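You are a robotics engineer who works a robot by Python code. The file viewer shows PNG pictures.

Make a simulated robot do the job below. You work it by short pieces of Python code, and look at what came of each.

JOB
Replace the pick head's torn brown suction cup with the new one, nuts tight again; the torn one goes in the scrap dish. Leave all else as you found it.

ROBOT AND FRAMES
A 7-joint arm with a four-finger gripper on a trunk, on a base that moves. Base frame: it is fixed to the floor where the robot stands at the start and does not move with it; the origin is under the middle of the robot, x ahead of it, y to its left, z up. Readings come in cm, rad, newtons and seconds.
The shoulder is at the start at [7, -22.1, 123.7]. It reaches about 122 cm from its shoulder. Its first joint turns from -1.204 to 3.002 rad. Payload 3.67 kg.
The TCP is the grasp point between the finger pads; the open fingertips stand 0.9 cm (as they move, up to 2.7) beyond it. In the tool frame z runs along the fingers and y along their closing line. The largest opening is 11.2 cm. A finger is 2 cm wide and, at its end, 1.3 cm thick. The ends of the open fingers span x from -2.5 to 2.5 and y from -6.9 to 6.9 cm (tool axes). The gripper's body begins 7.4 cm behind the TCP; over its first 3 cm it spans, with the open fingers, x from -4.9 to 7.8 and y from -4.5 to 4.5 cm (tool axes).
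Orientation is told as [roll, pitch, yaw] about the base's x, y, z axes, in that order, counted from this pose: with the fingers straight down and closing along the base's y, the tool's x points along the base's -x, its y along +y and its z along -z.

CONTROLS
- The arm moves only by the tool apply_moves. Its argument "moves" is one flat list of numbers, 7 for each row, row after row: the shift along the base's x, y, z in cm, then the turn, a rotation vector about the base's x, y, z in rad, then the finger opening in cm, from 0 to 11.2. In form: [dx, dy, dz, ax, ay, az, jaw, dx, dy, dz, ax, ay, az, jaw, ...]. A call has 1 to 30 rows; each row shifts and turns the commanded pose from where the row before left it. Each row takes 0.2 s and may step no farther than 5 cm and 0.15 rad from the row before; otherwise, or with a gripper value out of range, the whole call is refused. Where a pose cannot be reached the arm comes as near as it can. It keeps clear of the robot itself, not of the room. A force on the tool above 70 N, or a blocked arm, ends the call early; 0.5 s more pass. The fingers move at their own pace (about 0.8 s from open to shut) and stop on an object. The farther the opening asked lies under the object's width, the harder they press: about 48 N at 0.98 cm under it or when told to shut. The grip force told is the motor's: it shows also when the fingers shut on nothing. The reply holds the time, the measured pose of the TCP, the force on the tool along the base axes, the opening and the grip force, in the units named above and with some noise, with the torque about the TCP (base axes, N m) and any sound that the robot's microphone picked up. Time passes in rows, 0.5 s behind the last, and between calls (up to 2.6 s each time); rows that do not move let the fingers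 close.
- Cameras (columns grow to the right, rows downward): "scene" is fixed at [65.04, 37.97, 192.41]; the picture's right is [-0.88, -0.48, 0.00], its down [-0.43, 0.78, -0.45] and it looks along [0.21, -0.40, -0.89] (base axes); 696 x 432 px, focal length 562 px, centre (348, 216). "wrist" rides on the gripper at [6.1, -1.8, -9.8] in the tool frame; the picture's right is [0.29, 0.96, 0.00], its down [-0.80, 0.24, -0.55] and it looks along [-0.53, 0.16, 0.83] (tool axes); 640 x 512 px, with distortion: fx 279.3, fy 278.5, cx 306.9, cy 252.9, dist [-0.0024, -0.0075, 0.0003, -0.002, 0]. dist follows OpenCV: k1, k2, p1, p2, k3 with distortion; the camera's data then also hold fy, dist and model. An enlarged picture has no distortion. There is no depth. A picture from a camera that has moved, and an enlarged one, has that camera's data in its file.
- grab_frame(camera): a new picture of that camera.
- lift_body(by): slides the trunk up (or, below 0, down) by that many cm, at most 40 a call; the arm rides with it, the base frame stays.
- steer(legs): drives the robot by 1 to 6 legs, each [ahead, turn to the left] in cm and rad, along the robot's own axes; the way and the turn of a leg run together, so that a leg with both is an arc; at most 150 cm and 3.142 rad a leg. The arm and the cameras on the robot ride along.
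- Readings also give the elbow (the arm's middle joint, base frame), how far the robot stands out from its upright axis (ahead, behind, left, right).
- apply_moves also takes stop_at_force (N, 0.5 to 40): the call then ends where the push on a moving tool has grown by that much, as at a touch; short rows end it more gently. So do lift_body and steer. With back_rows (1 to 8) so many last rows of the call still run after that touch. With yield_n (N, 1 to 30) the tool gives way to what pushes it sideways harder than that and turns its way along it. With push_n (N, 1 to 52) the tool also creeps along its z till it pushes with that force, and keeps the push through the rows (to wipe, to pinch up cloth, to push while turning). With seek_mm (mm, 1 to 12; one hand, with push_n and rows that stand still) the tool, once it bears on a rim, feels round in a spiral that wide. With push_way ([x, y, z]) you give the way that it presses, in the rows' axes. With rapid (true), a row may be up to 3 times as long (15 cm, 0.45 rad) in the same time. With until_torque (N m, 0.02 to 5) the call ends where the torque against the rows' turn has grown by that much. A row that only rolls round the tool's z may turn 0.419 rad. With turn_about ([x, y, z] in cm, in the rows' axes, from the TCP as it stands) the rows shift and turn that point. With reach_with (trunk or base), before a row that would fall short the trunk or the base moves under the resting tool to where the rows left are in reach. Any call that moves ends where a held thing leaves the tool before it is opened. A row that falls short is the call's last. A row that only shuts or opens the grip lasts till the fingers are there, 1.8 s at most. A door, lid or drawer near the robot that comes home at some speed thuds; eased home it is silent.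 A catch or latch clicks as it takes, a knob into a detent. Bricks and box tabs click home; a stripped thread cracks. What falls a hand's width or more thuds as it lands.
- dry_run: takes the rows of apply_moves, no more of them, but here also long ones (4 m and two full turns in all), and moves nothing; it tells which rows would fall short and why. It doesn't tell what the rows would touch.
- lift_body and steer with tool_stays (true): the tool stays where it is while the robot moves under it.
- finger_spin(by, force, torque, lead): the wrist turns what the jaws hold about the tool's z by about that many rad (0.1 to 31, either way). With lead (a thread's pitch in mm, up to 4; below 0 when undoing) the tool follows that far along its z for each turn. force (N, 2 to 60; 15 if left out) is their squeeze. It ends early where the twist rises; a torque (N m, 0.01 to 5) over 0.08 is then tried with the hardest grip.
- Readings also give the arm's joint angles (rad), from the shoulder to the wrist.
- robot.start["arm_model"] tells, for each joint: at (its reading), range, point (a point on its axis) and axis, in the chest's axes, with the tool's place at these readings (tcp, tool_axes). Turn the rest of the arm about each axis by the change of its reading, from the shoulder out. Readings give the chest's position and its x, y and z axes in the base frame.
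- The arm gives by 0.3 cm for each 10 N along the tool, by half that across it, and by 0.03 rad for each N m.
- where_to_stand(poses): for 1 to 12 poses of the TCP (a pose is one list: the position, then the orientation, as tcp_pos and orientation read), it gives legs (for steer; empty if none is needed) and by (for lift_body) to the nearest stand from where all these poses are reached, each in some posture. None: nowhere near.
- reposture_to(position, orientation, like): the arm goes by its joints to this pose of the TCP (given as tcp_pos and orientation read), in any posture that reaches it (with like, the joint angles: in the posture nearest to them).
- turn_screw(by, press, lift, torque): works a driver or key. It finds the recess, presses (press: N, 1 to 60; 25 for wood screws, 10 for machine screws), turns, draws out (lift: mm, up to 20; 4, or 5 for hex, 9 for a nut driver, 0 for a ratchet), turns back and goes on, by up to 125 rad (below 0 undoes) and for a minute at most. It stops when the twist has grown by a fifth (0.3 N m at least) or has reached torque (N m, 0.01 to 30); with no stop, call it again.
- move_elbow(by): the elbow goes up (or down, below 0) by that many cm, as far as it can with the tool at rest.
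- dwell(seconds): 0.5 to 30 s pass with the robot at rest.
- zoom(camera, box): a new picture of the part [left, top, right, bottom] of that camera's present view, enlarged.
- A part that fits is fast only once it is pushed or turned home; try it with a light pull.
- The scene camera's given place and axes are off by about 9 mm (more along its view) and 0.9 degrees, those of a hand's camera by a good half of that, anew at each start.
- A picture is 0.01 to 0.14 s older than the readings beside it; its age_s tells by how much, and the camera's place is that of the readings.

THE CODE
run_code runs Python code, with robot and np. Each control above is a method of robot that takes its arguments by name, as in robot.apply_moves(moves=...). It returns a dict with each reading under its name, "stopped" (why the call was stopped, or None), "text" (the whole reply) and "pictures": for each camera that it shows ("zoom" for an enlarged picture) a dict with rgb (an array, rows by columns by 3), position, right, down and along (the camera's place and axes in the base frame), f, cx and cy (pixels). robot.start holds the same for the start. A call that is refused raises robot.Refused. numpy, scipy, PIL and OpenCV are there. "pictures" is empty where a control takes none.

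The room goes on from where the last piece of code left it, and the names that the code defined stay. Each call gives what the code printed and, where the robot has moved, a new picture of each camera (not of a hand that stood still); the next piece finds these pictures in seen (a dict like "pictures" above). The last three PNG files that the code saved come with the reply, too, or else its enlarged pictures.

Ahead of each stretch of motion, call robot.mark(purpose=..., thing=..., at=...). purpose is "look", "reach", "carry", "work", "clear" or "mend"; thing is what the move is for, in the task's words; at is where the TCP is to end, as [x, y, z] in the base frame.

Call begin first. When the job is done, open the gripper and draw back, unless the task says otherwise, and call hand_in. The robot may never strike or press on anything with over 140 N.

Request:
begin()

```text
The code runs in /workdir/runs/start0.
time_s: 0.0
tcp_pos: [37.11, 41.31, 115.33]
orientation: [-0.001, 0.001, 0.001]
wrist_force: [-0.6, 0.0, -1.6]
torque: [-0.01, 0.02, 0.0]
grip_width: 11.16
grasp_force: 0.1
joint angles: [2.011, -0.283, 1.566, 1.7, 1.977, 1.396, -1.197]
elbow: [51.15, -3.99, 144.66]
trunk travel left (down, up): [-68.5, 15.5]
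robot x, y, heading: [-0.16, 0.14, 0.001]
stands out: [60.6, 28.0, 49.1, 30.4]
chest position: [0.05, 0.03, 123.68]
chest axes: [[1.0, 0.0, -0.0002], [0.0, 1.0, 0.0], [0.0002, 0.0, 1.0]]
at 0 s; pictures: scene, wrist
```

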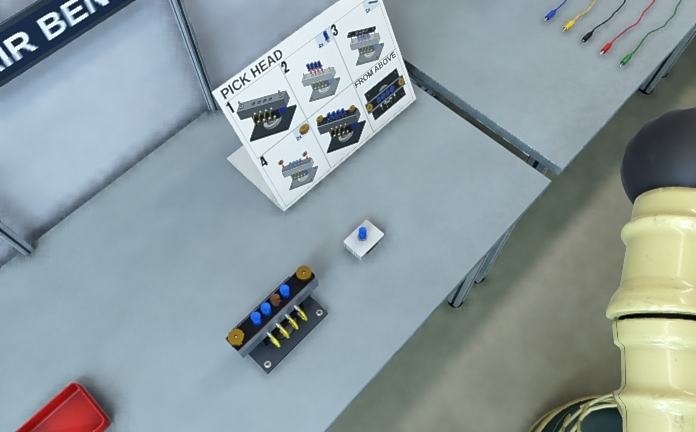

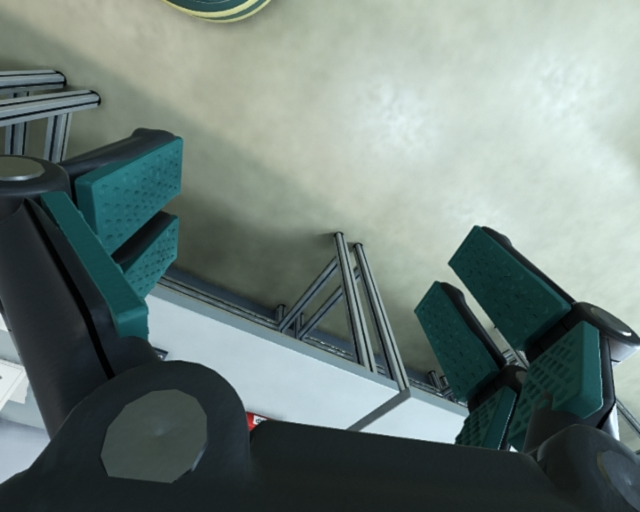

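```python
from PIL import Image
def sv(r,name,key=None):
    p=r['pictures']; k=key or list(p)[0]
    Image.fromarray(np.asarray(p[k]['rgb']).astype('uint8')).save(name); return p[k]
z1=sv(robot.zoom(camera='scene',box=[205,0,425,215]),'a.png')
z2=sv(robot.zoom(camera='scene',box=[215,255,345,385]),'b.png')
z3=sv(robot.zoom(camera='scene',box=[330,205,400,275]),'c.png')
print({k:v for k,v in z2.items() if k!='rgb'}, z2['rgb'].shape)
print({k:v for k,v in robot.start.items() if k!='pictures'})
```

```text
{'position': array([ 65.04,  37.97, 192.41]), 'right': array([-0.8787, -0.4774,  0.    ]), 'down': array([-0.4265,  0.7849, -0.4496]), 'along': array([ 0.2146, -0.395 , -0.8932]), 'f': 1868.8, 'cx': 574.0, 'cy': -129.6, 'age_s': 0.072} (432, 696, 3)
{'stopped': None, 'text': 'time_s: 0.0\ntcp_pos: [37.11, 41.31, 115.33]\norientation: [-0.001, 0.001, 0.001]\nwrist_force: [-0.6, 0.0, -1.6]\ntorque: [-0.01, 0.02, 0.0]\ngrip_width: 11.16\ngrasp_force: 0.1\njoint angles: [2.011, -0.283, 1.566, 1.7, 1.977, 1.396, -1.197]\nelbow: [51.15, -3.99, 144.66]\ntrunk travel left (down, up): [-68.5, 15.5]\nrobot x, y, heading: [-0.16, 0.14, 0.001]\nstands out: [60.6, 28.0, 49.1, 30.4]\nchest position: [0.05, 0.03, 123.68]\nchest axes: [[1.0, 0.0, -0.0002], [0.0, 1.0, 0.0], [0.0002, 0.0, 1.0]]', 'time_s': 0.0, 'tcp_pos': [37.11, 41.31, 115.33], 'orientation': [-0.001, 0.001, 0.001], 'wrist_force': [-0.6, 0.0, -1.6], 'torque': [-0.01, 0.02, 0.0], 'grip_width': 11.16, 'grasp_force': 0.1, 'joint angles': [2.011, -0.283, 1.566, 1.7, 1.977, 1.396, -1.197], 'elbow': [51.15, -3.99, 144.66], 'trunk travel left (down, up)': [-68.5, 15.5], 'robot x, y, heading': [-0.16, 0.14, 0.001], 'stands out': [60.6, 28.0, 49.1, 30.4], 'chest position': [0.05, 0.03, 123.68], 'chest axes': [[1.0, 0.0, -0.0002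], [0.0, 1.0, 0.0], [0.0002, 0.0, 1.0]], 'arm_model': {'at': [2.0101, -0.28205, 1.56608, 1.69978, 1.97711, 1.39574, -1.19677], 'range': [[-1.15192, 2.96706], [-0.40143, 2.56563], [-2.56563, 2.56563], [0.03491, 2.51327], [-2.86234, 2.86234], [-2.00713, 2.00713], [-3.00197, 3.00197]], 'point': [[6.98, -13.62, 0.01], [6.98, -22.15, 0.01], [20.54, -17.81, 6.38], [51.27, -4.17, 20.81], [48.78, 11.37, 19.56], [37.05, 41.29, 13.88], [37.05, 41.29, 8.38]], 'axis': [[0.0, -1.0, 0.0], [0.4255, 0.0, -0.905], [0.8692, 0.2782, 0.4087], [-0.4267, 0.0045, 0.9044], [-0.3595, 0.9168, -0.1742], [-0.931, -0.3651, -0.0003], [0.0003, 0.0001, -1.0]], 'slides': [False, False, False, False, False, False, False], 'tcp': [37.05, 41.29, -8.27], 'tool_axes': [[-1.0, 0.0002, -0.0003], [0.0002, 1.0, 0.0001], [0.0003, 0.0001, -1.0]]}}
at 0 s; pictures: a.png, b.png, c.png
```

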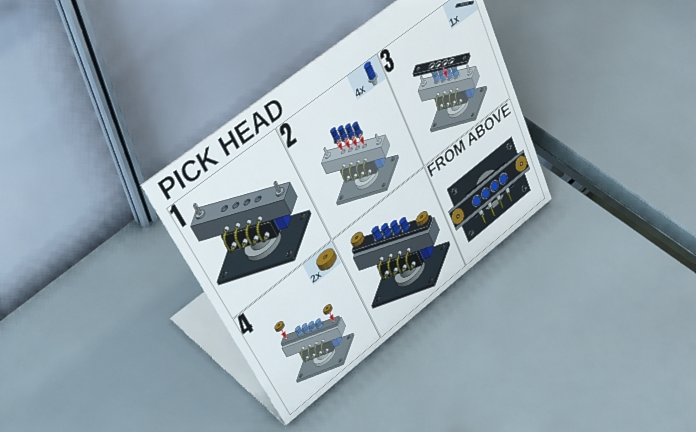

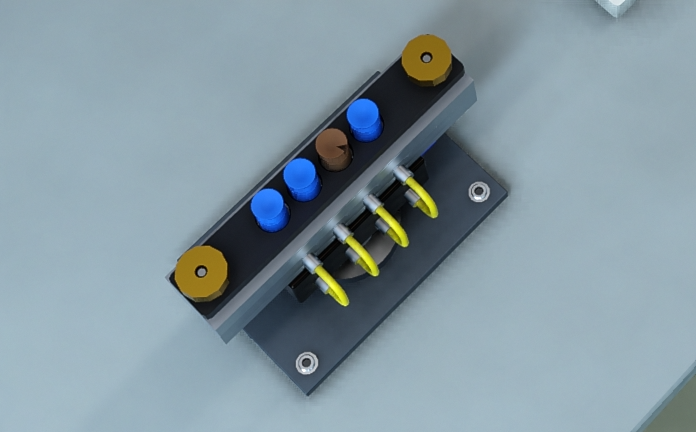

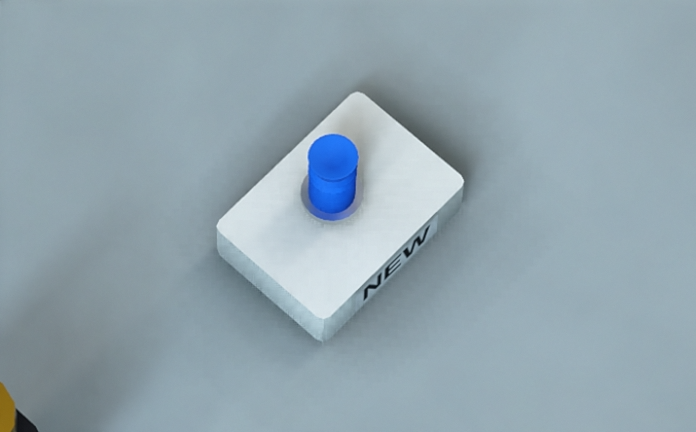

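```python
a=sv(robot.zoom(camera='scene',box=[225,80,315,145]),'a.png')
b=sv(robot.zoom(camera='scene',box=[290,20,360,110]),'b.png')
c=sv(robot.zoom(camera='scene',box=[330,0,400,75]),'c.png')
```

```text
at 0 s; pictures: a.png, b.png, c.png
```

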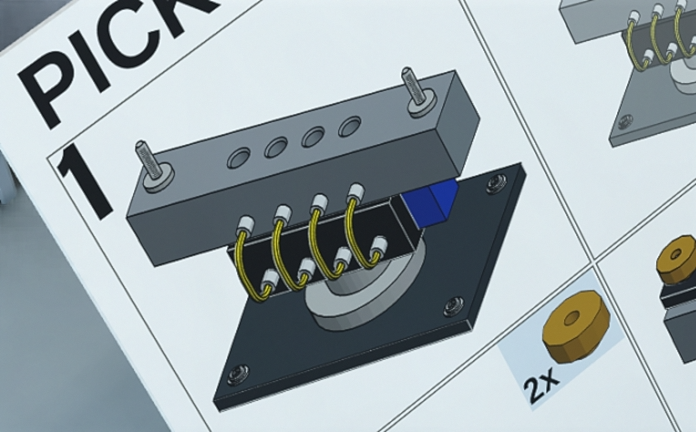

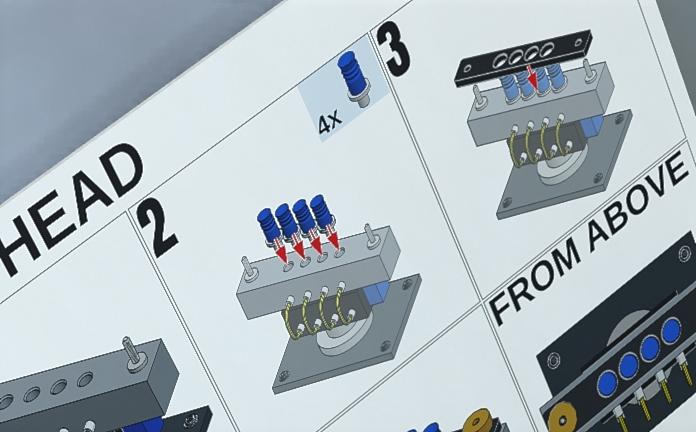

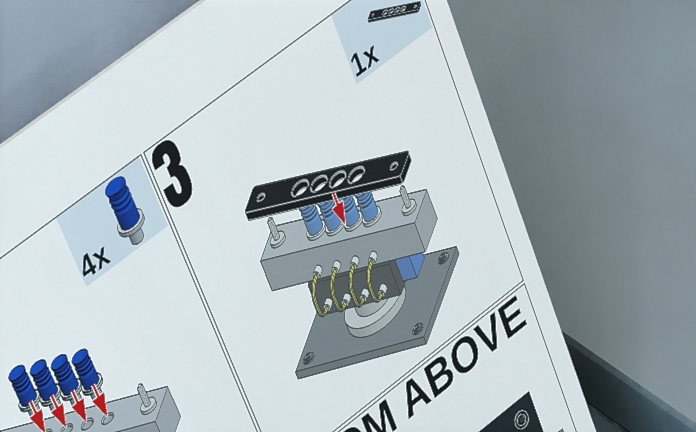

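```python
a=sv(robot.zoom(camera='scene',box=[260,120,335,200]),'a.png')
b=sv(robot.zoom(camera='scene',box=[305,60,415,160]),'b.png')
c=sv(robot.zoom(camera='scene',box=[0,340,150,432]),'c.png')
```

```text
at 0 s; pictures: a.png, b.png, c.png
```

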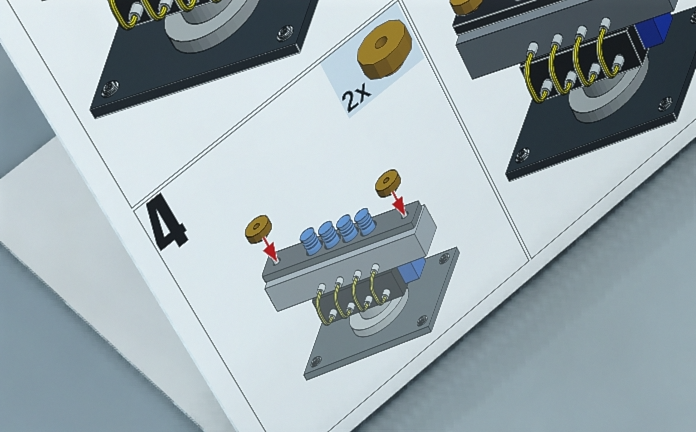

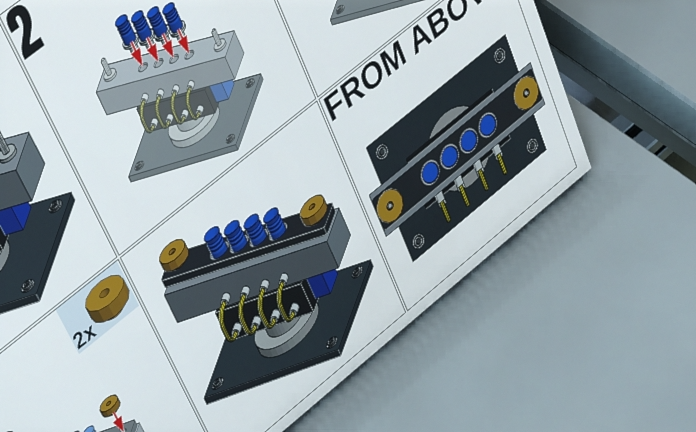

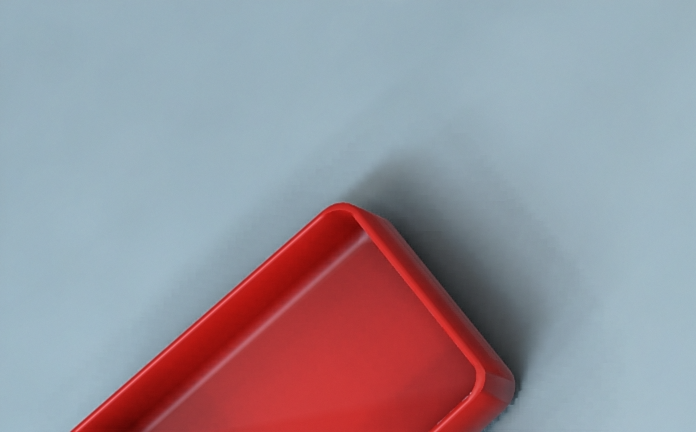

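```python
import cv2
from scipy.spatial.transform import Rotation as Rot
S0=robot.start['pictures']['scene']; W0=robot.start['pictures']['wrist']
print({k:v for k,v in W0.items() if k!='rgb'})
def ray(p,u,v):
    f=p['f']; fy=p.get('fy',f)
    if p.get('dist') is not None:
        K=np.array([[f,0,p['cx']],[0,fy,p['cy']],[0,0,1]])
        x,y=cv2.undistortPoints(np.array([[[u,v]]],float),K,np.array(p['dist'],float))[0,0]
    else:
        x,y=(u-p['cx'])/f,(v-p['cy'])/fy
    d=np.array(p['along'])+x*np.array(p['right'])+y*np.array(p['down'])
    return np.array(p['position'],float),d/np.linalg.norm(d)
def onz(p,u,v,z):
    o,d=ray(p,u,v); return o+d*(z-o[2])/d[2]
def proj(p,X):
    d=np.array(X,float)-np.array(p['position']); 
    c=np.array([d@np.array(p['right']),d@np.array(p['down']),d@np.array(p['along'])])
    f=p['f']; fy=p.get('fy',f)
    K=np.array([[f,0,p['cx']],[0,fy,p['cy']],[0,0,1]])
    return cv2.projectPoints(c[None],np.zeros(3),np.zeros(3),K,np.array(p['dist'],float) if p.get('dist') is not None else np.zeros(5))[0][0,0]
def tri(rays):
    A=np.zeros((3,3));b=np.zeros(3)
    for o,d in rays:
        M=np.eye(3)-np.outer(d,d);A+=M;b+=M@o
    X=np.linalg.solve(A,b)
    return X,[float(np.linalg.norm(np.cross(X-o,d))) for o,d in rays]
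np.set_printoptions(precision=3,suppress=True)
for z in (70,75,80,85,90,95):
    print(z,onz(S0,551,180,z),onz(S0,325,431,z),'|',onz(W0,160,283,z),onz(W0,408,392,z),'|',onz(S0,236,338,z+10),onz(S0,304,273,z+10),onz(S0,362,232,z+4),onz(S0,70,420,z))
print(onz(S0,455,304,0),onz(W0,98,98,0),onz(W0,338,236,0))
a=sv(robot.zoom(camera='wrist',box=[130,250,480,470]),'a.png')
```

```text
{'position': array([ 31.13,  39.29, 125.2 ]), 'right': array([-2.880e-01,  9.577e-01,  8.000e-04]), 'down': array([0.7977, 0.2395, 0.5536]), 'along': array([ 0.5299,  0.16  , -0.8328]), 'f': 279.3, 'cx': 306.9, 'cy': 252.9, 'fy': 278.5, 'dist': array([-0.0024, -0.0075,  0.0003, -0.002 ,  0.    ]), 'model': 'radial', 'age_s': 0.017}
70 [ 54.381 -49.482  70.   ] [75.095 29.302 70.   ] | [85.878 16.675 70.   ] [113.126 101.777  70.   ] | [98.746 23.258 80.   ] [93.792  4.67  80.   ] [ 88.643 -12.29   74.   ] [122.317  52.536  70.   ]
75 [ 54.817 -45.91   75.   ] [74.684 29.656 75.   ] | [80.919 18.724 75.   ] [105.699  96.117  75.   ] | [97.247 23.913 85.   ] [92.514  6.151 85.   ] [ 87.646 -10.168  79.   ] [119.977  51.941  75.   ]
80 [ 55.252 -42.338  80.   ] [74.274 30.01  80.   ] | [75.96  20.772 80.   ] [98.271 90.457 80.   ] | [95.748 24.567 90.   ] [91.235  7.632 90.   ] [86.65  -8.045 84.   ] [117.638  51.346  80.   ]
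85 [ 55.687 -38.766  85.   ] [73.863 30.364 85.   ] | [71.001 22.821 85.   ] [90.844 84.797 85.   ] | [94.248 25.222 95.   ] [89.956  9.113 95.   ] [85.653 -5.923 89.   ] [115.298  50.751  85.   ]
90 [ 56.123 -35.194  90.   ] [73.452 30.718 90.   ] | [66.042 24.869 90.   ] [83.417 79.137 90.   ] | [ 92.749  25.876 100.   ] [ 88.677  10.595 100.   ] [84.656 -3.801 94.   ] [112.959  50.156  90.   ]
95 [ 56.558 -31.622  95.   ] [73.042 31.073 95.   ] | [61.083 26.917 95.   ] [75.99  73.477 95.   ] | [ 91.25  26.53 105.  ] [ 87.398  12.076 105.   ] [83.66  -1.679 99.   ] [110.619  49.561  95.   ]
[ 61.183 -34.52    0.   ] [ 63.959 -36.54    0.   ] [96.072 75.735  0.   ]
at 0 s; pictures: a.png
```

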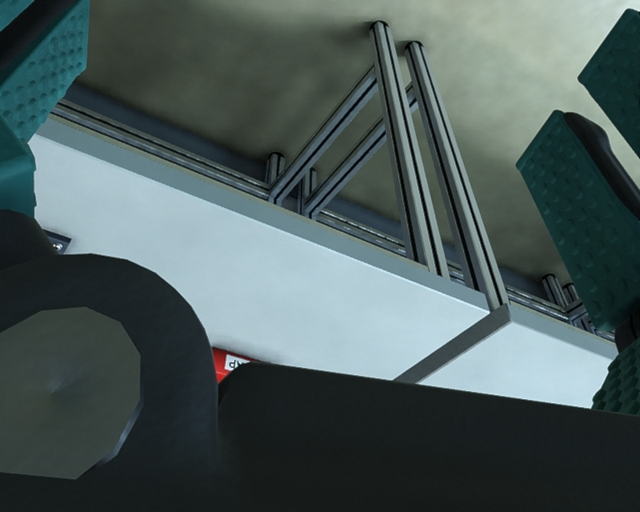

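```python
R0=np.diag([-1.,1,-1])
def Rtool(o): return Rot.from_euler('xyz',o).as_matrix()@R0
def ori(R): return Rot.from_matrix(R@R0).as_euler('xyz')
Rt=Rtool(robot.start['orientation']); T=np.array(robot.start['tcp_pos'])
def tool_on_y(p,u,v,y,Rt,T):
    o,d=ray(p,u,v); o=Rt.T@(o-T); d=Rt.T@d
    return o+d*(y-o[1])/d[1]
print(Rt.T@(W0['position']-T))
for uv in [(182,138),(181,191),(91,182),(108,250),(178,216),(177,255)]: print(uv,tool_on_y(W0,*uv,-5.58,Rt,T))
for uv in [(477,226),(448,263),(570,308),(520,348),(438,281),(414,311),(497,368),(462,400)]: print(uv,tool_on_y(W0,*uv,5.58,Rt,T))
a=sv(robot.zoom(camera='wrist',box=[0,100,300,400]),'a.png')
b=sv(robot.zoom(camera='wrist',box=[380,200,640,480]),'b.png')
zs=sv(robot.zoom(camera='scene',box=[216,258,332,362]),'c.png')
yaw=-0.257-np.pi/2
poses=[[94.5,25.1,96,0,0,yaw],[90.2,8.8,96,0,0,yaw],[85.8,-6.3,90,0,0,yaw],[114,52,90,0,0,yaw],[114,52,105,0,0,yaw]]
print(robot.where_to_stand(poses=poses)['text'])
```

```text
[ 5.992 -2.024 -9.862]
(182, 138) [ 2.785 -5.58   0.458]
(181, 191) [ 0.687 -5.58   0.64 ]
(91, 182) [ 2.946 -5.58  -4.455]
(108, 250) [ 1.057 -5.58  -4.164]
(178, 216) [-0.351 -5.58   0.449]
(177, 255) [-2.44  -5.58   0.565]
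(477, 226) [ 3.076  5.58  -0.566]
(448, 263) [ 1.183  5.58  -0.443]
(570, 308) [ 3.177  5.58  -4.993]
(520, 348) [ 1.464  5.58  -4.899]
(438, 281) [ 0.295  5.58  -0.589]
(414, 311) [-1.724  5.58  -0.457]
(497, 368) [ 0.476  5.58  -4.886]
(462, 400) [-1.34   5.58  -4.905]
legs: [[0.0, 0.785], [53.03, 0.0], [0.0, -0.785]]
by: 0.0
at 0 s; pictures: scene, wrist, a.png, b.png, c.png
```

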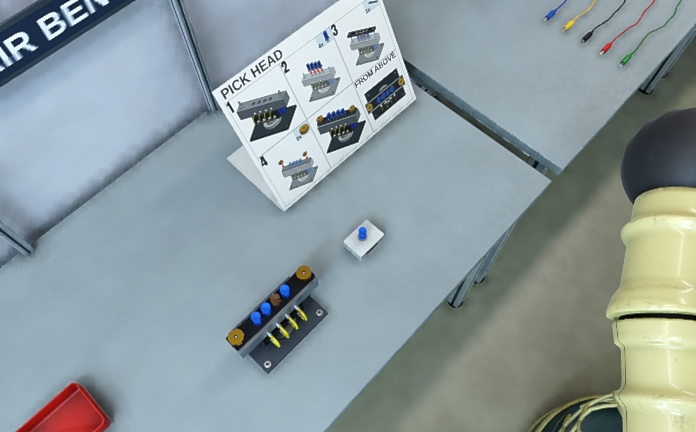

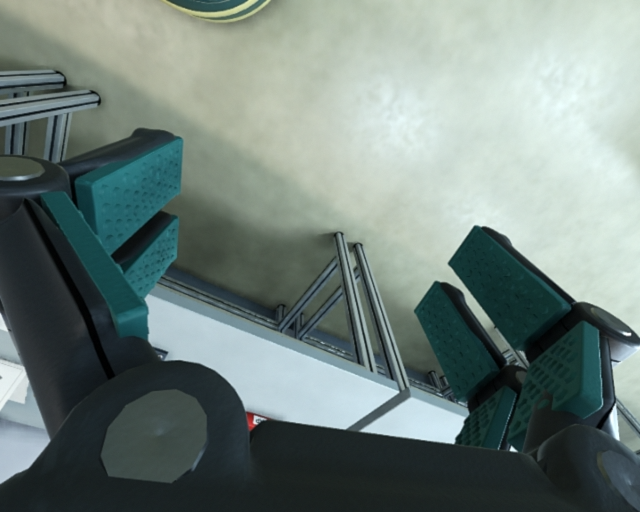

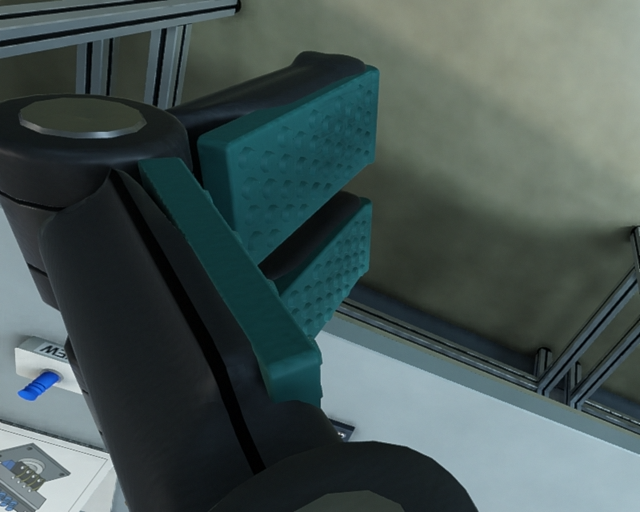

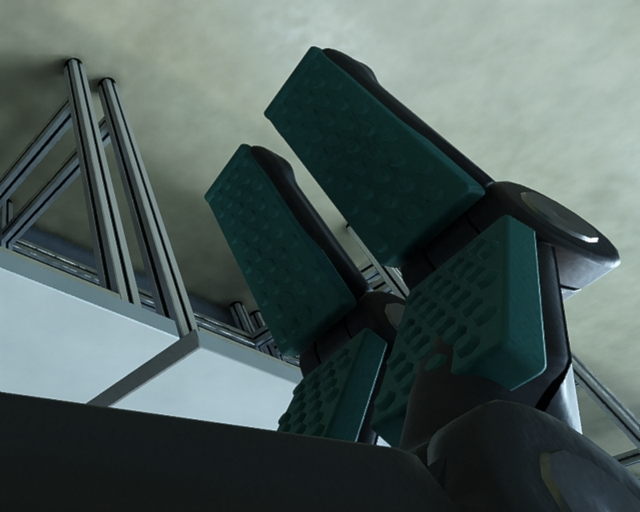

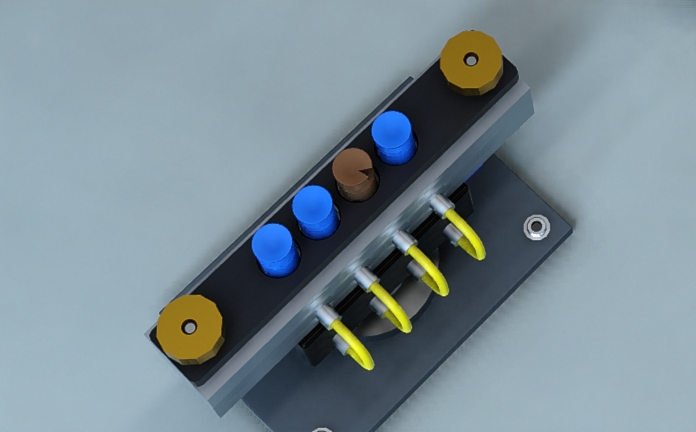

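```python
X,e=tri([ray(a,27,394),ray(z3,333,157)]); print('new cup top',X,e)
X,e=tri([ray(a,355,428),ray(z2,308,393)]); print('base corner',X,e)
for uv in [(284,210),(416,98),(227,158),(75,382),(111,420),(551,180),(325,431)]: print(uv,onz(S0,*uv,84))
AM=robot.start['arm_model']
q0=np.array(AM['at']);PT=np.array(AM['point']);AX=np.array(AM['axis']);RG=np.array(AM['range'])
AX=AX/np.linalg.norm(AX,axis=1)[:,None]
def fk(q):
    R=np.eye(3);t=np.zeros(3);pts=[]
    for i in range(7):
        pts.append(R@PT[i]+t)
        Ri=Rot.from_rotvec(AX[i]*(q[i]-q0[i])).as_matrix()
        t=t+R@(PT[i]-Ri@PT[i]);R=R@Ri
    return R@np.array(AM['tcp'])+t,R@np.array(AM['tool_axes']).T,np.array(pts)
from scipy.optimize import least_squares
def Rz(a): return Rot.from_rotvec([0,0,a]).as_matrix()
def ik(P,R,base,qs,h=123.68):
    Rb=Rz(base[2]);Pc=Rb.T@(np.array(P)-[base[0],base[1],h]);Rc=Rb.T@R
    def f(q):
        p,r,_=fk(q);return np.r_[(p-Pc),30*Rot.from_matrix(r@Rc.T).as_rotvec(),0.05*(q-qs)]
    s=least_squares(f,np.clip(qs,RG[:,0]+1e-3,RG[:,1]-1e-3),bounds=(RG[:,0],RG[:,1]))
    return s.x,np.linalg.norm(s.fun[:6]),Rb@fk(s.x)[2][3]+[base[0],base[1],h]
def RT(yaw,tilt=0): # tilt>0: body leans to camera side
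    return Rz(yaw)@Rot.from_rotvec([0,-tilt,0]).as_matrix()@R0
for base in [(30,25,0),(28,20,0.5),(21,11.5,1.0),(25,8,0.6),(30,30,-0.257)]:
    print(base)
    for yaw in (-1.828,1.314):
        q=q0
        for P,tl in [([94.5,25.1,96],0),([90.2,8.8,96],0),([92,16,98],0.55),([85.8,-6.3,90],0.55),([114,52,92],0.55),([114,52,92],0)]:
            q,e,el=ik(P,RT(yaw,tl),base,q);print('  ',yaw,P,tl,q,round(e,2),el.round())
```

```text
new cup top [84.938 -5.204 92.171] [0.2983032829881775, 0.2983032829881626]
base corner [87.582 26.382 87.745] [0.5474429059611388, 0.5474429059611274]
(284, 210) [103.985  -4.623  84.   ]
(416, 98) [ 91.888 -45.815  84.   ]
(227, 158) [122.346  -9.811  84.   ]
(75, 382) [119.488  45.199  84.   ]
(111, 420) [109.192  47.298  84.   ]
(551, 180) [ 55.6   -39.481  84.   ]
(325, 431) [73.945 30.294 84.   ]
(30, 25, 0)
   -1.828 [94.5, 25.1, 96] 0 [1.911 0.456 1.055 1.959 1.737 1.131 0.072] 0.0 [ 83. -17. 138.]
   -1.828 [90.2, 8.8, 96] 0 [ 1.99   0.787  0.946  2.157  1.651  1.149 -0.054] 0.0 [ 73. -32. 138.]
   -1.828 [92, 16, 98] 0.55 [1.997 0.345 0.923 1.925 1.857 1.543 0.047] 0.0 [ 83. -12. 142.]
   -1.828 [85.8, -6.3, 90] 0.55 [ 2.033  0.719  0.651  2.156  1.535  1.438 -0.025] 0.0 [ 75. -30. 139.]
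   -1.828 [114, 52, 92] 0.55 [ 1.415 -0.401  1.57   0.492  1.216  1.94  -0.452] 1.84 [ 83.  27. 116.]
   -1.828 [114, 52, 92] 0 [ 1.334 -0.111  1.786  0.971  1.24   1.632 -0.267] 0.0 [ 87.  12. 112.]
   1.314 [94.5, 25.1, 96] 0 [ 1.682  0.533  1.328  1.973  1.571  1.366 -3.002] 0.98 [ 83. -21. 128.]
   1.314 [90.2, 8.8, 96] 0 [ 2.069  0.715  0.839  2.215  1.571  1.064 -3.002] 3.64 [ 74. -29. 141.]
   1.314 [92, 16, 98] 0.55 [ 2.314  0.558  0.453  2.242  1.571  0.16  -3.002] 2.69 [ 72. -23. 152.]
   1.314 [85.8, -6.3, 90] 0.55 [ 2.393  0.431 -0.224  2.192  1.062 -0.451 -2.806] 0.0 [ 72. -20. 156.]
   1.314 [114, 52, 92] 0.55 [ 2.08  -0.401  0.251  1.294  0.835 -0.512 -1.546] 0.0 [ 80.  24. 144.]
   1.314 [114, 52, 92] 0 [ 1.942 -0.401  0.467  0.971 -0.359 -0.987 -0.574] 0.0 [ 82.  25. 138.]
(28, 20, 0.5)
   -1.828 [94.5, 25.1, 96] 0 [1.851 1.062 1.116 2.144 1.572 1.323 0.237] 0.0 [ 90. -21. 130.]
   -1.828 [90.2, 8.8, 96] 0 [1.882 1.468 1.108 2.336 1.487 1.439 0.053] 0.0 [ 77. -37. 125.]
   -1.828 [92, 16, 98] 0.55 [1.871 1.    1.059 2.111 1.715 1.803 0.25 ] 0.0 [ 91. -19. 131.]
   -1.828 [85.8, -6.3, 90] 0.55 [1.803 1.528 0.964 2.328 1.325 1.844 0.019] 0.0 [ 74. -39. 123.]
   -1.828 [114, 52, 92] 0.55 [ 1.544  0.201  1.287  0.84   1.642  1.879 -0.196] 0.0 [ 93.  23. 121.]
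   -1.828 [114, 52, 92] 0 [ 1.523  0.498  1.456  1.271  1.572  1.427 -0.038] 0.0 [ 97.   8. 121.]
   1.314 [94.5, 25.1, 96] 0 [ 1.849  1.062  1.117  2.144  1.572  1.323 -2.905] 0.0 [ 90. -21. 130.]
   1.314 [90.2, 8.8, 96] 0 [ 2.67   1.134  0.139  2.357  1.57   1.05  -3.002] 1.35 [ 79. -31. 142.]
   1.314 [92, 16, 98] 0.55 [ 2.758  0.798 -0.209  2.375  1.57   0.065 -3.002] 0.58 [ 77. -21. 156.]
   1.314 [85.8, -6.3, 90] 0.55 [ 2.808  0.778 -0.857  2.334  1.126 -0.371 -3.002] 0.0 [ 75. -23. 156.]
   1.314 [114, 52, 92] 0.55 [ 1.7    0.678  1.121  1.576  1.571  0.653 -3.002] 1.54 [ 96.  -2. 128.]
   1.314 [114, 52, 92] 0 [ 1.595  0.512  1.338  1.37   1.571  1.343 -3.002] 3.84 [ 97.   7. 124.]
(21, 11.5, 1.0)
   -1.828 [94.5, 25.1, 96] 0 [1.719 1.631 1.309 2.128 1.503 1.479 0.188] 0.0 [ 88. -22. 123.]
   -1.828 [90.2, 8.8, 96] 0 [ 1.683  2.009  1.361  2.31   1.463  1.523 -0.006] 0.0 [ 74. -37. 121.]
   -1.828 [92, 16, 98] 0.55 [1.657 1.582 1.339 2.096 1.614 1.984 0.223] 0.0 [ 89. -20. 123.]
   -1.828 [85.8, -6.3, 90] 0.55 [ 1.511  2.046  1.247  2.299  1.318  1.823 -0.029] 0.0 [ 72. -38. 124.]
   -1.828 [114, 52, 92] 0.55 [ 1.486  0.727  1.425  0.834  1.544  1.917 -0.22 ] 0.0 [ 92.  23. 120.]
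   -1.828 [114, 52, 92] 0 [ 1.45   1.016  1.567  1.261  1.542  1.451 -0.067] 0.0 [ 95.   8. 120.]
   1.314 [94.5, 25.1, 96] 0 [ 1.712  1.631  1.315  2.128  1.503  1.478 -2.954] 0.0 [ 88. -22. 123.]
   1.314 [90.2, 8.8, 96] 0 [ 0.511  2.096  2.135  2.346  1.571  0.971 -3.002] 2.28 [ 77. -28. 145.]
   1.314 [92, 16, 98] 0.55 [-0.039  2.411  2.211  2.334  1.188 -0.179 -2.579] 0.0 [ 76. -11. 160.]
   1.314 [85.8, -6.3, 90] 0.55 [ 0.132  2.324  1.573  2.293  1.108 -0.438 -2.974] 0.0 [ 75. -20. 156.]
   1.314 [114, 52, 92] 0.55 [ 1.869  1.183  0.912  1.577  1.57   0.637 -3.002] 2.16 [ 95.  -2. 128.]
   1.314 [114, 52, 92] 0 [ 1.631  1.032  1.283  1.376  1.571  1.328 -3.002] 4.44 [ 96.   7. 124.]
(25, 8, 0.6)
   -1.828 [94.5, 25.1, 96] 0 [1.887 0.93  1.059 1.998 1.64  1.263 0.295] 0.0 [ 93. -21. 132.]
   -1.828 [90.2, 8.8, 96] 0 [1.95  1.305 1.018 2.255 1.529 1.366 0.213] 0.0 [ 84. -38. 128.]
   -1.828 [92, 16, 98] 0.55 [1.91  0.866 0.996 1.957 1.819 1.732 0.281] 0.0 [ 93. -18. 134.]
   -1.828 [85.8, -6.3, 90] 0.55 [1.897 1.351 0.856 2.267 1.477 1.762 0.204] 0.0 [ 83. -40. 126.]
   -1.828 [114, 52, 92] 0.55 [ 1.488 -0.1    0.924  0.147  1.928  1.858 -0.515] 1.52 [ 81.  29. 117.]
   -1.828 [114, 52, 92] 0 [ 1.473 -0.073  1.231  0.035  1.902  1.589 -0.607] 6.38 [ 81.  29. 117.]
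   1.314 [94.5, 25.1, 96] 0 [ 1.825  0.949  1.138  1.998  1.615  1.307 -2.845] 0.0 [ 93. -21. 131.]
   1.314 [90.2, 8.8, 96] 0 [ 1.873  1.316  1.106  2.255  1.52   1.39  -2.93 ] 0.0 [ 84. -38. 127.]
   1.314 [92, 16, 98] 0.55 [ 1.824  1.418  1.135  2.301  1.36   0.868 -2.923] 0.0 [ 81. -42. 125.]
   1.314 [85.8, -6.3, 90] 0.55 [-0.124  2.175  2.368  2.389  1.163 -0.018 -2.93 ] 0.0 [ 73. -39. 151.]
   1.314 [114, 52, 92] 0.55 [ 1.623  0.603  1.22   1.375  1.571  0.71  -3.002] 2.04 [ 95.  -3. 125.]
   1.314 [114, 52, 92] 0 [ 1.57   0.424  1.361  1.147  1.571  1.342 -3.002] 5.33 [ 94.   6. 123.]
(30, 30, -0.257)
   -1.828 [94.5, 25.1, 96] 0 [ 1.897  0.239  1.092  1.847  1.794  1.115 -0.091] 0.0 [ 76. -15. 139.]
   -1.828 [90.2, 8.8, 96] 0 [ 1.956  0.544  0.994  2.023  1.728  1.106 -0.226] 0.0 [ 67. -28. 139.]
   -1.828 [92, 16, 98] 0.55 [ 2.005  0.118  0.944  1.817  1.862  1.5   -0.104] 0.0 [ 77.  -8. 144.]
   -1.828 [85.8, -6.3, 90] 0.55 [ 2.012  0.45   0.69   2.019  1.578  1.351 -0.175] 0.0 [ 69. -24. 142.]
   -1.828 [114, 52, 92] 0.55 [ 1.402 -0.401  1.57   0.835  1.209  1.883 -0.375] 7.82 [ 81.  18. 116.]
   -1.828 [114, 52, 92] 0 [ 1.349 -0.372  1.733  0.805  1.254  1.599 -0.415] 0.0 [ 81.  17. 114.]
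   1.314 [94.5, 25.1, 96] 0 [ 1.754  0.291  1.256  1.919  1.571  1.276 -3.002] 4.26 [ 77. -17. 132.]
   1.314 [90.2, 8.8, 96] 0 [ 2.145  0.383  0.75   2.148  1.571  0.837 -3.002] 6.65 [ 68. -21. 148.]
   1.314 [92, 16, 98] 0.55 [ 2.402 -0.014  0.26   2.047  0.997 -0.451 -2.304] 0.0 [ 68.  -1. 160.]
   1.314 [85.8, -6.3, 90] 0.55 [ 2.293  0.281 -0.02   2.031  0.82  -0.513 -2.561] 0.0 [ 66. -17. 154.]
   1.314 [114, 52, 92] 0.55 [ 1.961 -0.401  0.602  1.155  0.112 -0.514 -1.129] 0.0 [ 80.  17. 139.]
   1.314 [114, 52, 92] 0 [ 1.628 -0.401  1.184  0.805 -1.24  -1.318 -0.417] 0.0 [ 82.  18. 125.]
at 0 s; pictures: none, as the robot has not moved
```

```python
robot.mark(purpose='reach',thing='pick head, first nut',at=[48.3,73.5,115.3])
r=robot.steer(legs=[[8,0.9],[29.5,-0.5]])
print(r['text'])
```

```text
time_s: 4.7
tcp_pos: [47.66, 73.82, 115.34]
orientation: [-0.001, -0.001, 0.41]
wrist_force: [-0.1, 1.1, -0.6]
torque: [-0.01, 0.01, -0.03]
grip_width: 11.16
grasp_force: 0.0
joint angles: [2.011, -0.281, 1.567, 1.7, 1.977, 1.396, -1.196]
elbow: [79.01, 37.84, 144.74]
trunk travel left (down, up): [-68.5, 15.5]
robot x, y, heading: [30.27, 21.27, 0.417]
stands out: [60.7, 28.0, 49.1, 30.5]
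chest position: [30.1, 21.24, 123.7]
chest axes: [[0.9167, 0.3996, -0.0008], [-0.3996, 0.9167, 0.0003], [0.0008, 0.0, 1.0]]
at 5 s; pictures: scene, wrist
```

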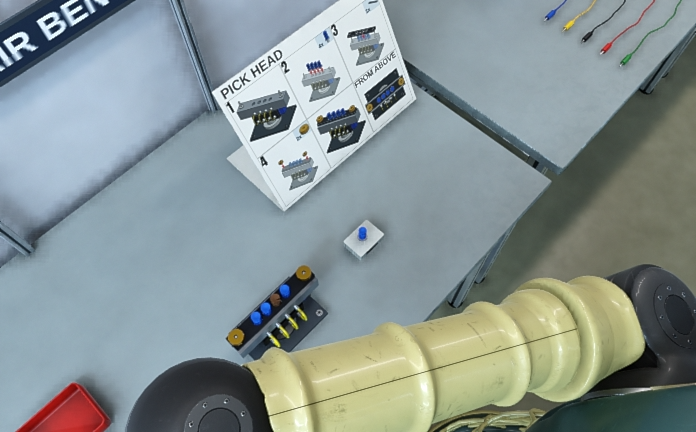

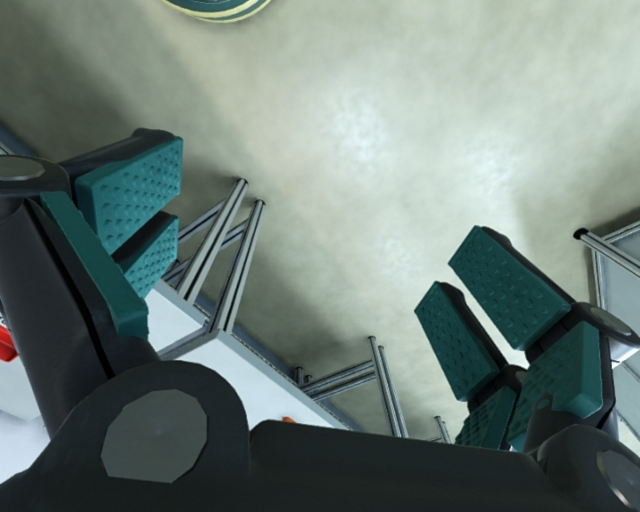

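```python
LOG=[]
state={'r':r}
def pose(r=None):
    r=r or state['r']; return np.array(r['tcp_pos'],float),Rtool(r['orientation'])
def meas(n=6):
    rs=[robot.grab_frame(camera='wrist') for _ in range(n)]
    return rs
g=robot.grab_frame(camera='wrist'); print(g.keys(), g['text'])
cmd={'P':pose()[0],'R':pose()[1],'jaw':11.2}
def rows_to(wps,step=4.0,astep=0.13,ease=True):
    P,R=cmd['P'].copy(),cmd['R'].copy();rows=[]
    for w in wps:
        P1,R1,jaw=w[:3]; st=w[3] if len(w)>3 else step
        P1=np.array(P1,float); R1=R if R1 is None else R1
        rv=Rot.from_matrix(R1@R.T).as_rotvec()
        n=max(1,int(np.ceil(max(np.linalg.norm(P1-P)/st,np.linalg.norm(rv)/astep)-1e-9)))
        rows+= [list((P1-P)/n)+list(rv/n)+[jaw]]*n
        P,R=P1,R1
    return rows,P,R
def brief(r):
    print('t',r['time_s'],'tcp',r['tcp_pos'],'ori',r['orientation'],'F',r['wrist_force'],'Tq',r['torque'],'w',r['grip_width'],'gf',r['grasp_force'],'stop',r['stopped'])
def go(wps,step=4.0,astep=0.13,hold=0,full=False,**kw):
    rows,P,R=rows_to(wps,step,astep)
    rows+=[[0]*6+[rows[-1][6]]]*hold
    for i in range(0,len(rows),30):
        r=robot.apply_moves(moves=[float(x) for row in rows[i:i+30] for x in row],**kw)
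        if r['stopped']: break
    state['r']=r; cmd['jaw']=rows[-1][6]
    if r['stopped']: cmd['P'],cmd['R']=pose(r)
    else: cmd['P'],cmd['R']=P,R
    LOG.append(r)
    if full: print(r['text'])
    else:
        brief(r)
        for l in r['text'].split('\n'):
            if 'sound' in l or 'heard' in l or 'short' in l: print(l)
    return r
YAW=-1.828
rows,_,_=rows_to([([83,32,112],RT(-1.0),11.2)])
print(robot.dry_run(moves=[float(x) for row in rows for x in row])['text'])
robot.mark(purpose='reach',thing='left nut',at=[93.5,25.5,99])
V1=go([([83,32,112],RT(-1.0),11.2)])
print(V1['joint angles'],V1['elbow'])
```

```text
dict_keys(['stopped', 'text', 'taken', 'pictures']) taken
every row is in reach
t 8.0 tcp [82.87, 31.9, 112.09] ori [0.0, 0.002, -1.001] F [0.2, 0.5, 0.2] Tq [-0.02, -0.04, 0.01] w 11.16 gf 0.0 stop None
[2.157, 0.792, 1.171, 2.292, 1.904, 1.34, -0.351] [89.49, -14.75, 144.14]
at 8 s; pictures: scene, wrist
```

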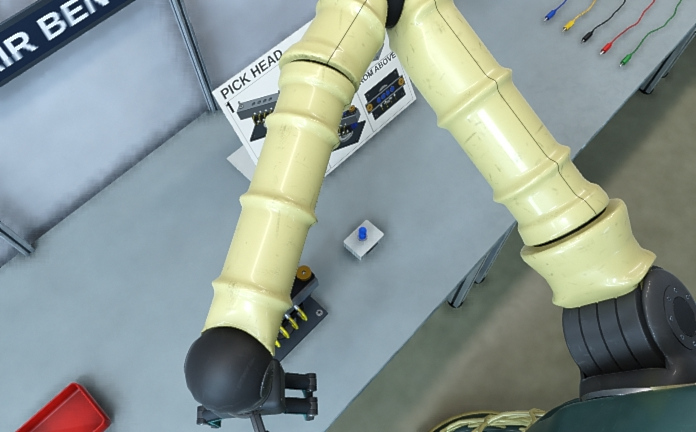

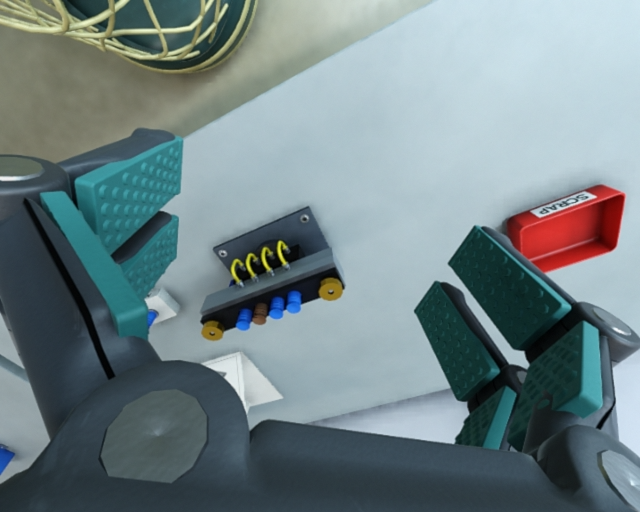

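```python
w1=sv(robot.zoom(camera='wrist',box=[185,200,365,344]),'a.png')
w1d=sv(robot.zoom(camera='wrist',box=[490,170,640,290]),'b.png')
s1=sv(robot.zoom(camera='scene',box=[180,340,330,432]),'c.png')
print({k:v for k,v in w1.items() if k!='rgb'})
```

```text
{'position': array([ 78.05,  35.89, 121.81]), 'right': array([ 0.651,  0.759, -0.   ]), 'down': array([ 0.634, -0.543,  0.551]), 'along': array([ 0.419, -0.359, -0.834]), 'f': 989.1, 'cx': 432.1, 'cy': 188.0, 'age_s': 0.02}
at 8 s; pictures: a.png, b.png, c.png
```

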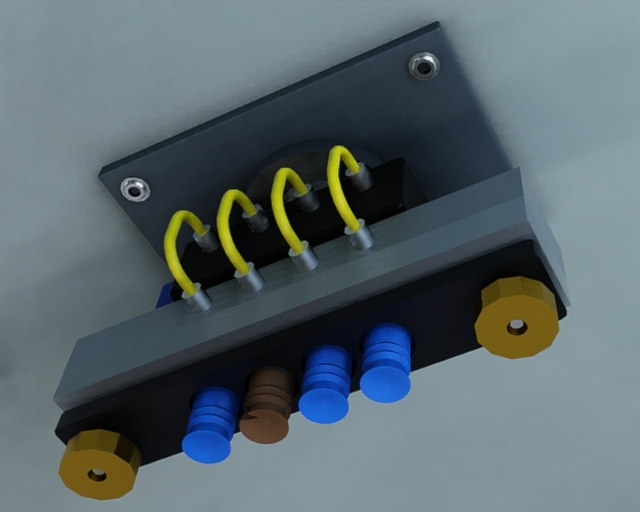

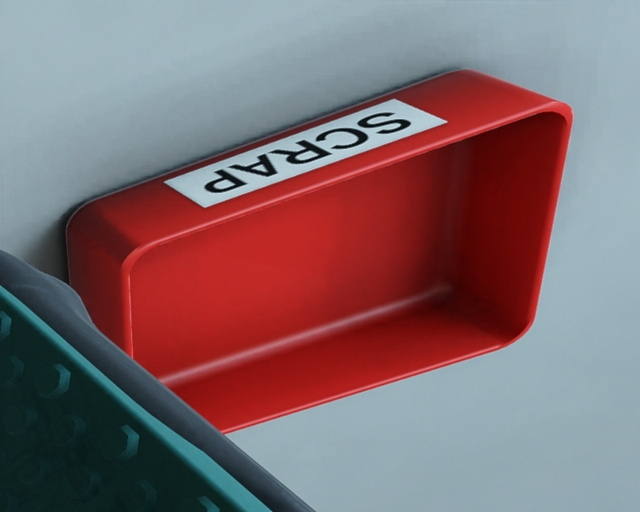

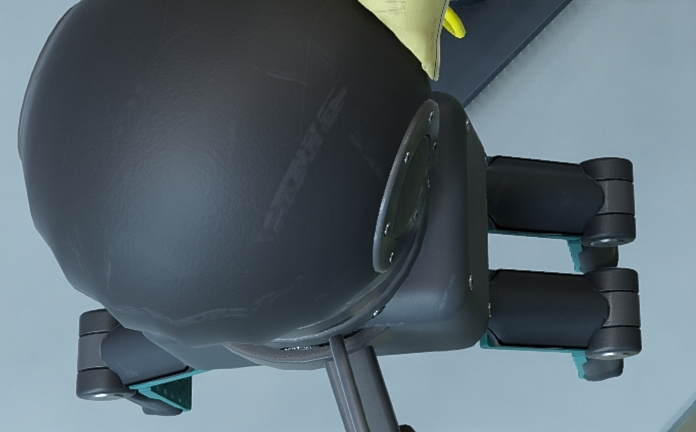

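```python
OBS={}
OBS['s']=(z2,{'nL':(201.5,271.5),'nR':(426.5,58),'c0':(363,114),'c1':(331.5,143.5),'c2':(300,173.5),'c3':(267.5,204),'bL':(306.5,362.5),'bR':(479,190.5)})
OBS['w1']=(w1,{'nL':(517,327),'nR':(97.5,474.5),'c0':(205.5,447.5),'c1':(264,427),'c2':(324,406),'c3':(385,384.5),'bL':(424,67),'bR':(134,191)})
for k in OBS['s'][1]:
    print(k,*tri([ray(p,*o[k]) for p,o in OBS.values()]))
```

```text
nL [ 92.322  26.217 102.412] [0.2537264766487636, 0.2537264766487571]
nR [ 89.561  10.797 100.05 ] [0.8131848381296838, 0.8131848381296617]
c0 [ 90.479  15.342 101.06 ] [0.7107353523079641, 0.7107353523079575]
c1 [ 90.92   17.535 101.319] [0.6533711005767854, 0.6533711005767778]
c2 [ 91.314  19.712 101.633] [0.5915619084253289, 0.5915619084253226]
c3 [ 91.678  21.867 101.996] [0.4897497176216301, 0.4897497176216168]
bL [87.45  26.766 95.215] [0.5886563352226127, 0.588656335222625]
bR [85.733 13.073 89.672] [0.970952632799828, 0.9709526327998131]
at 8 s; pictures: none, as the robot has not moved
```

```python
V2=go([([93.3,25.6,109],RT(YAW),11.2)])
print(V2['joint angles'],V2['elbow'])
```

```text
t 10.0 tcp [93.11, 25.58, 109.04] ori [-0.002, -0.002, -1.827] F [0.5, -0.4, 0.3] Tq [0.02, -0.03, 0.02] w 11.16 gf 0.1 stop None
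[2.178, 0.923, 1.016, 2.173, 1.841, 1.337, 0.213] [87.63, -21.2, 141.38]
at 10 s; pictures: scene, wrist
```

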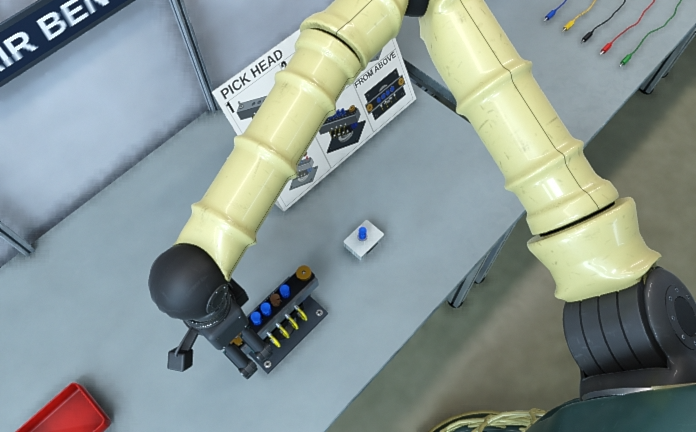

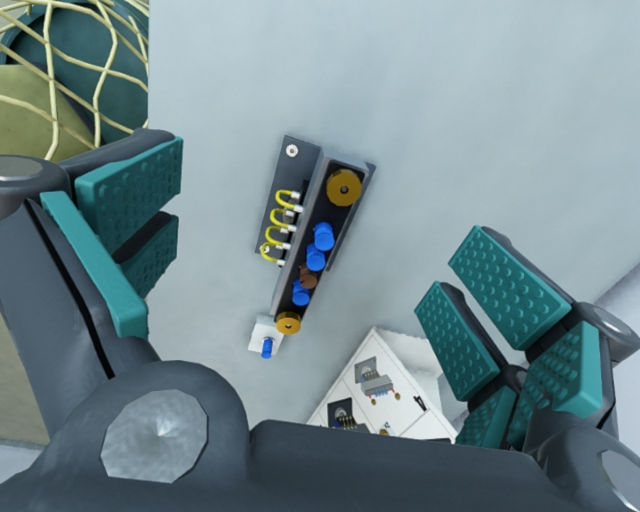

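```python
w2a=sv(robot.zoom(camera='wrist',box=[240,130,400,258]),'a.png')
w2b=sv(robot.zoom(camera='wrist',box=[210,236,370,364]),'b.png')
s2=sv(robot.zoom(camera='scene',box=[190,310,310,385]),'c.png')
```

```text
at 10 s; pictures: a.png, b.png, c.png
```

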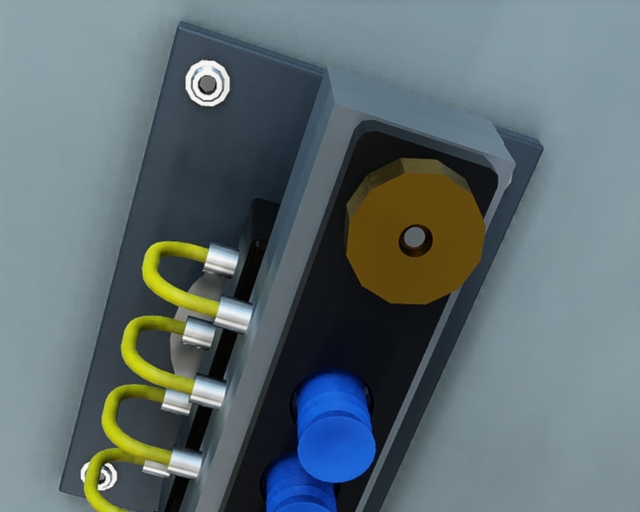

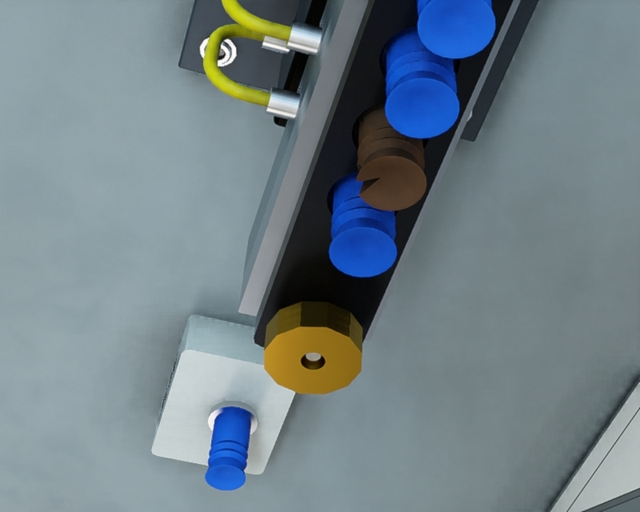

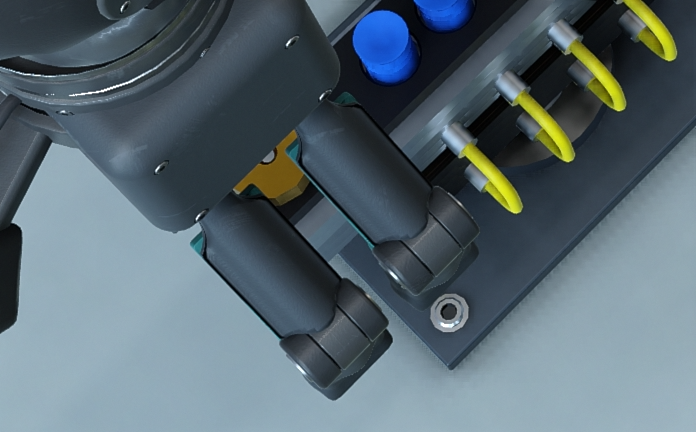

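```python
for i in range(4):
    p=robot.grab_frame(camera='wrist')['pictures']['wrist']; print(p['position'].tolist(),p['right'].tolist(),p['along'].tolist())
def camR(p):
    M=np.array([p['right'],p['down'],p['along']],float).T
    u,s,vt=np.linalg.svd(M);return u@vt
for rr in [robot.start,r,V1,V2]:
    p=rr['pictures'].get('wrist')
    if p is None: continue
    P,R=pose(rr); print(R.T@(p['position']-P),(R.T@camR(p)).T.ravel())
fL=sv(robot.zoom(camera='wrist',box=[60,120,240,264]),'a.png')
fR=sv(robot.zoom(camera='wrist',box=[400,215,580,359]),'b.png')
```

```text
[93.05, 31.77, 118.69] [0.9994, 0.0357, -0.001] [0.019, -0.555, -0.8317]
[93.05, 31.77, 118.69] [0.9994, 0.0357, -0.001] [0.019, -0.555, -0.8317]
[93.05, 31.77, 118.69] [0.9994, 0.0357, -0.001] [0.019, -0.555, -0.8317]
[93.05, 31.77, 118.69] [0.9994, 0.0357, -0.001] [0.019, -0.555, -0.8317]
[ 5.992 -2.024 -9.862] [ 0.287  0.958 -0.001 -0.797  0.238 -0.555 -0.531  0.16   0.832]
at 10 s; pictures: a.png, b.png
```

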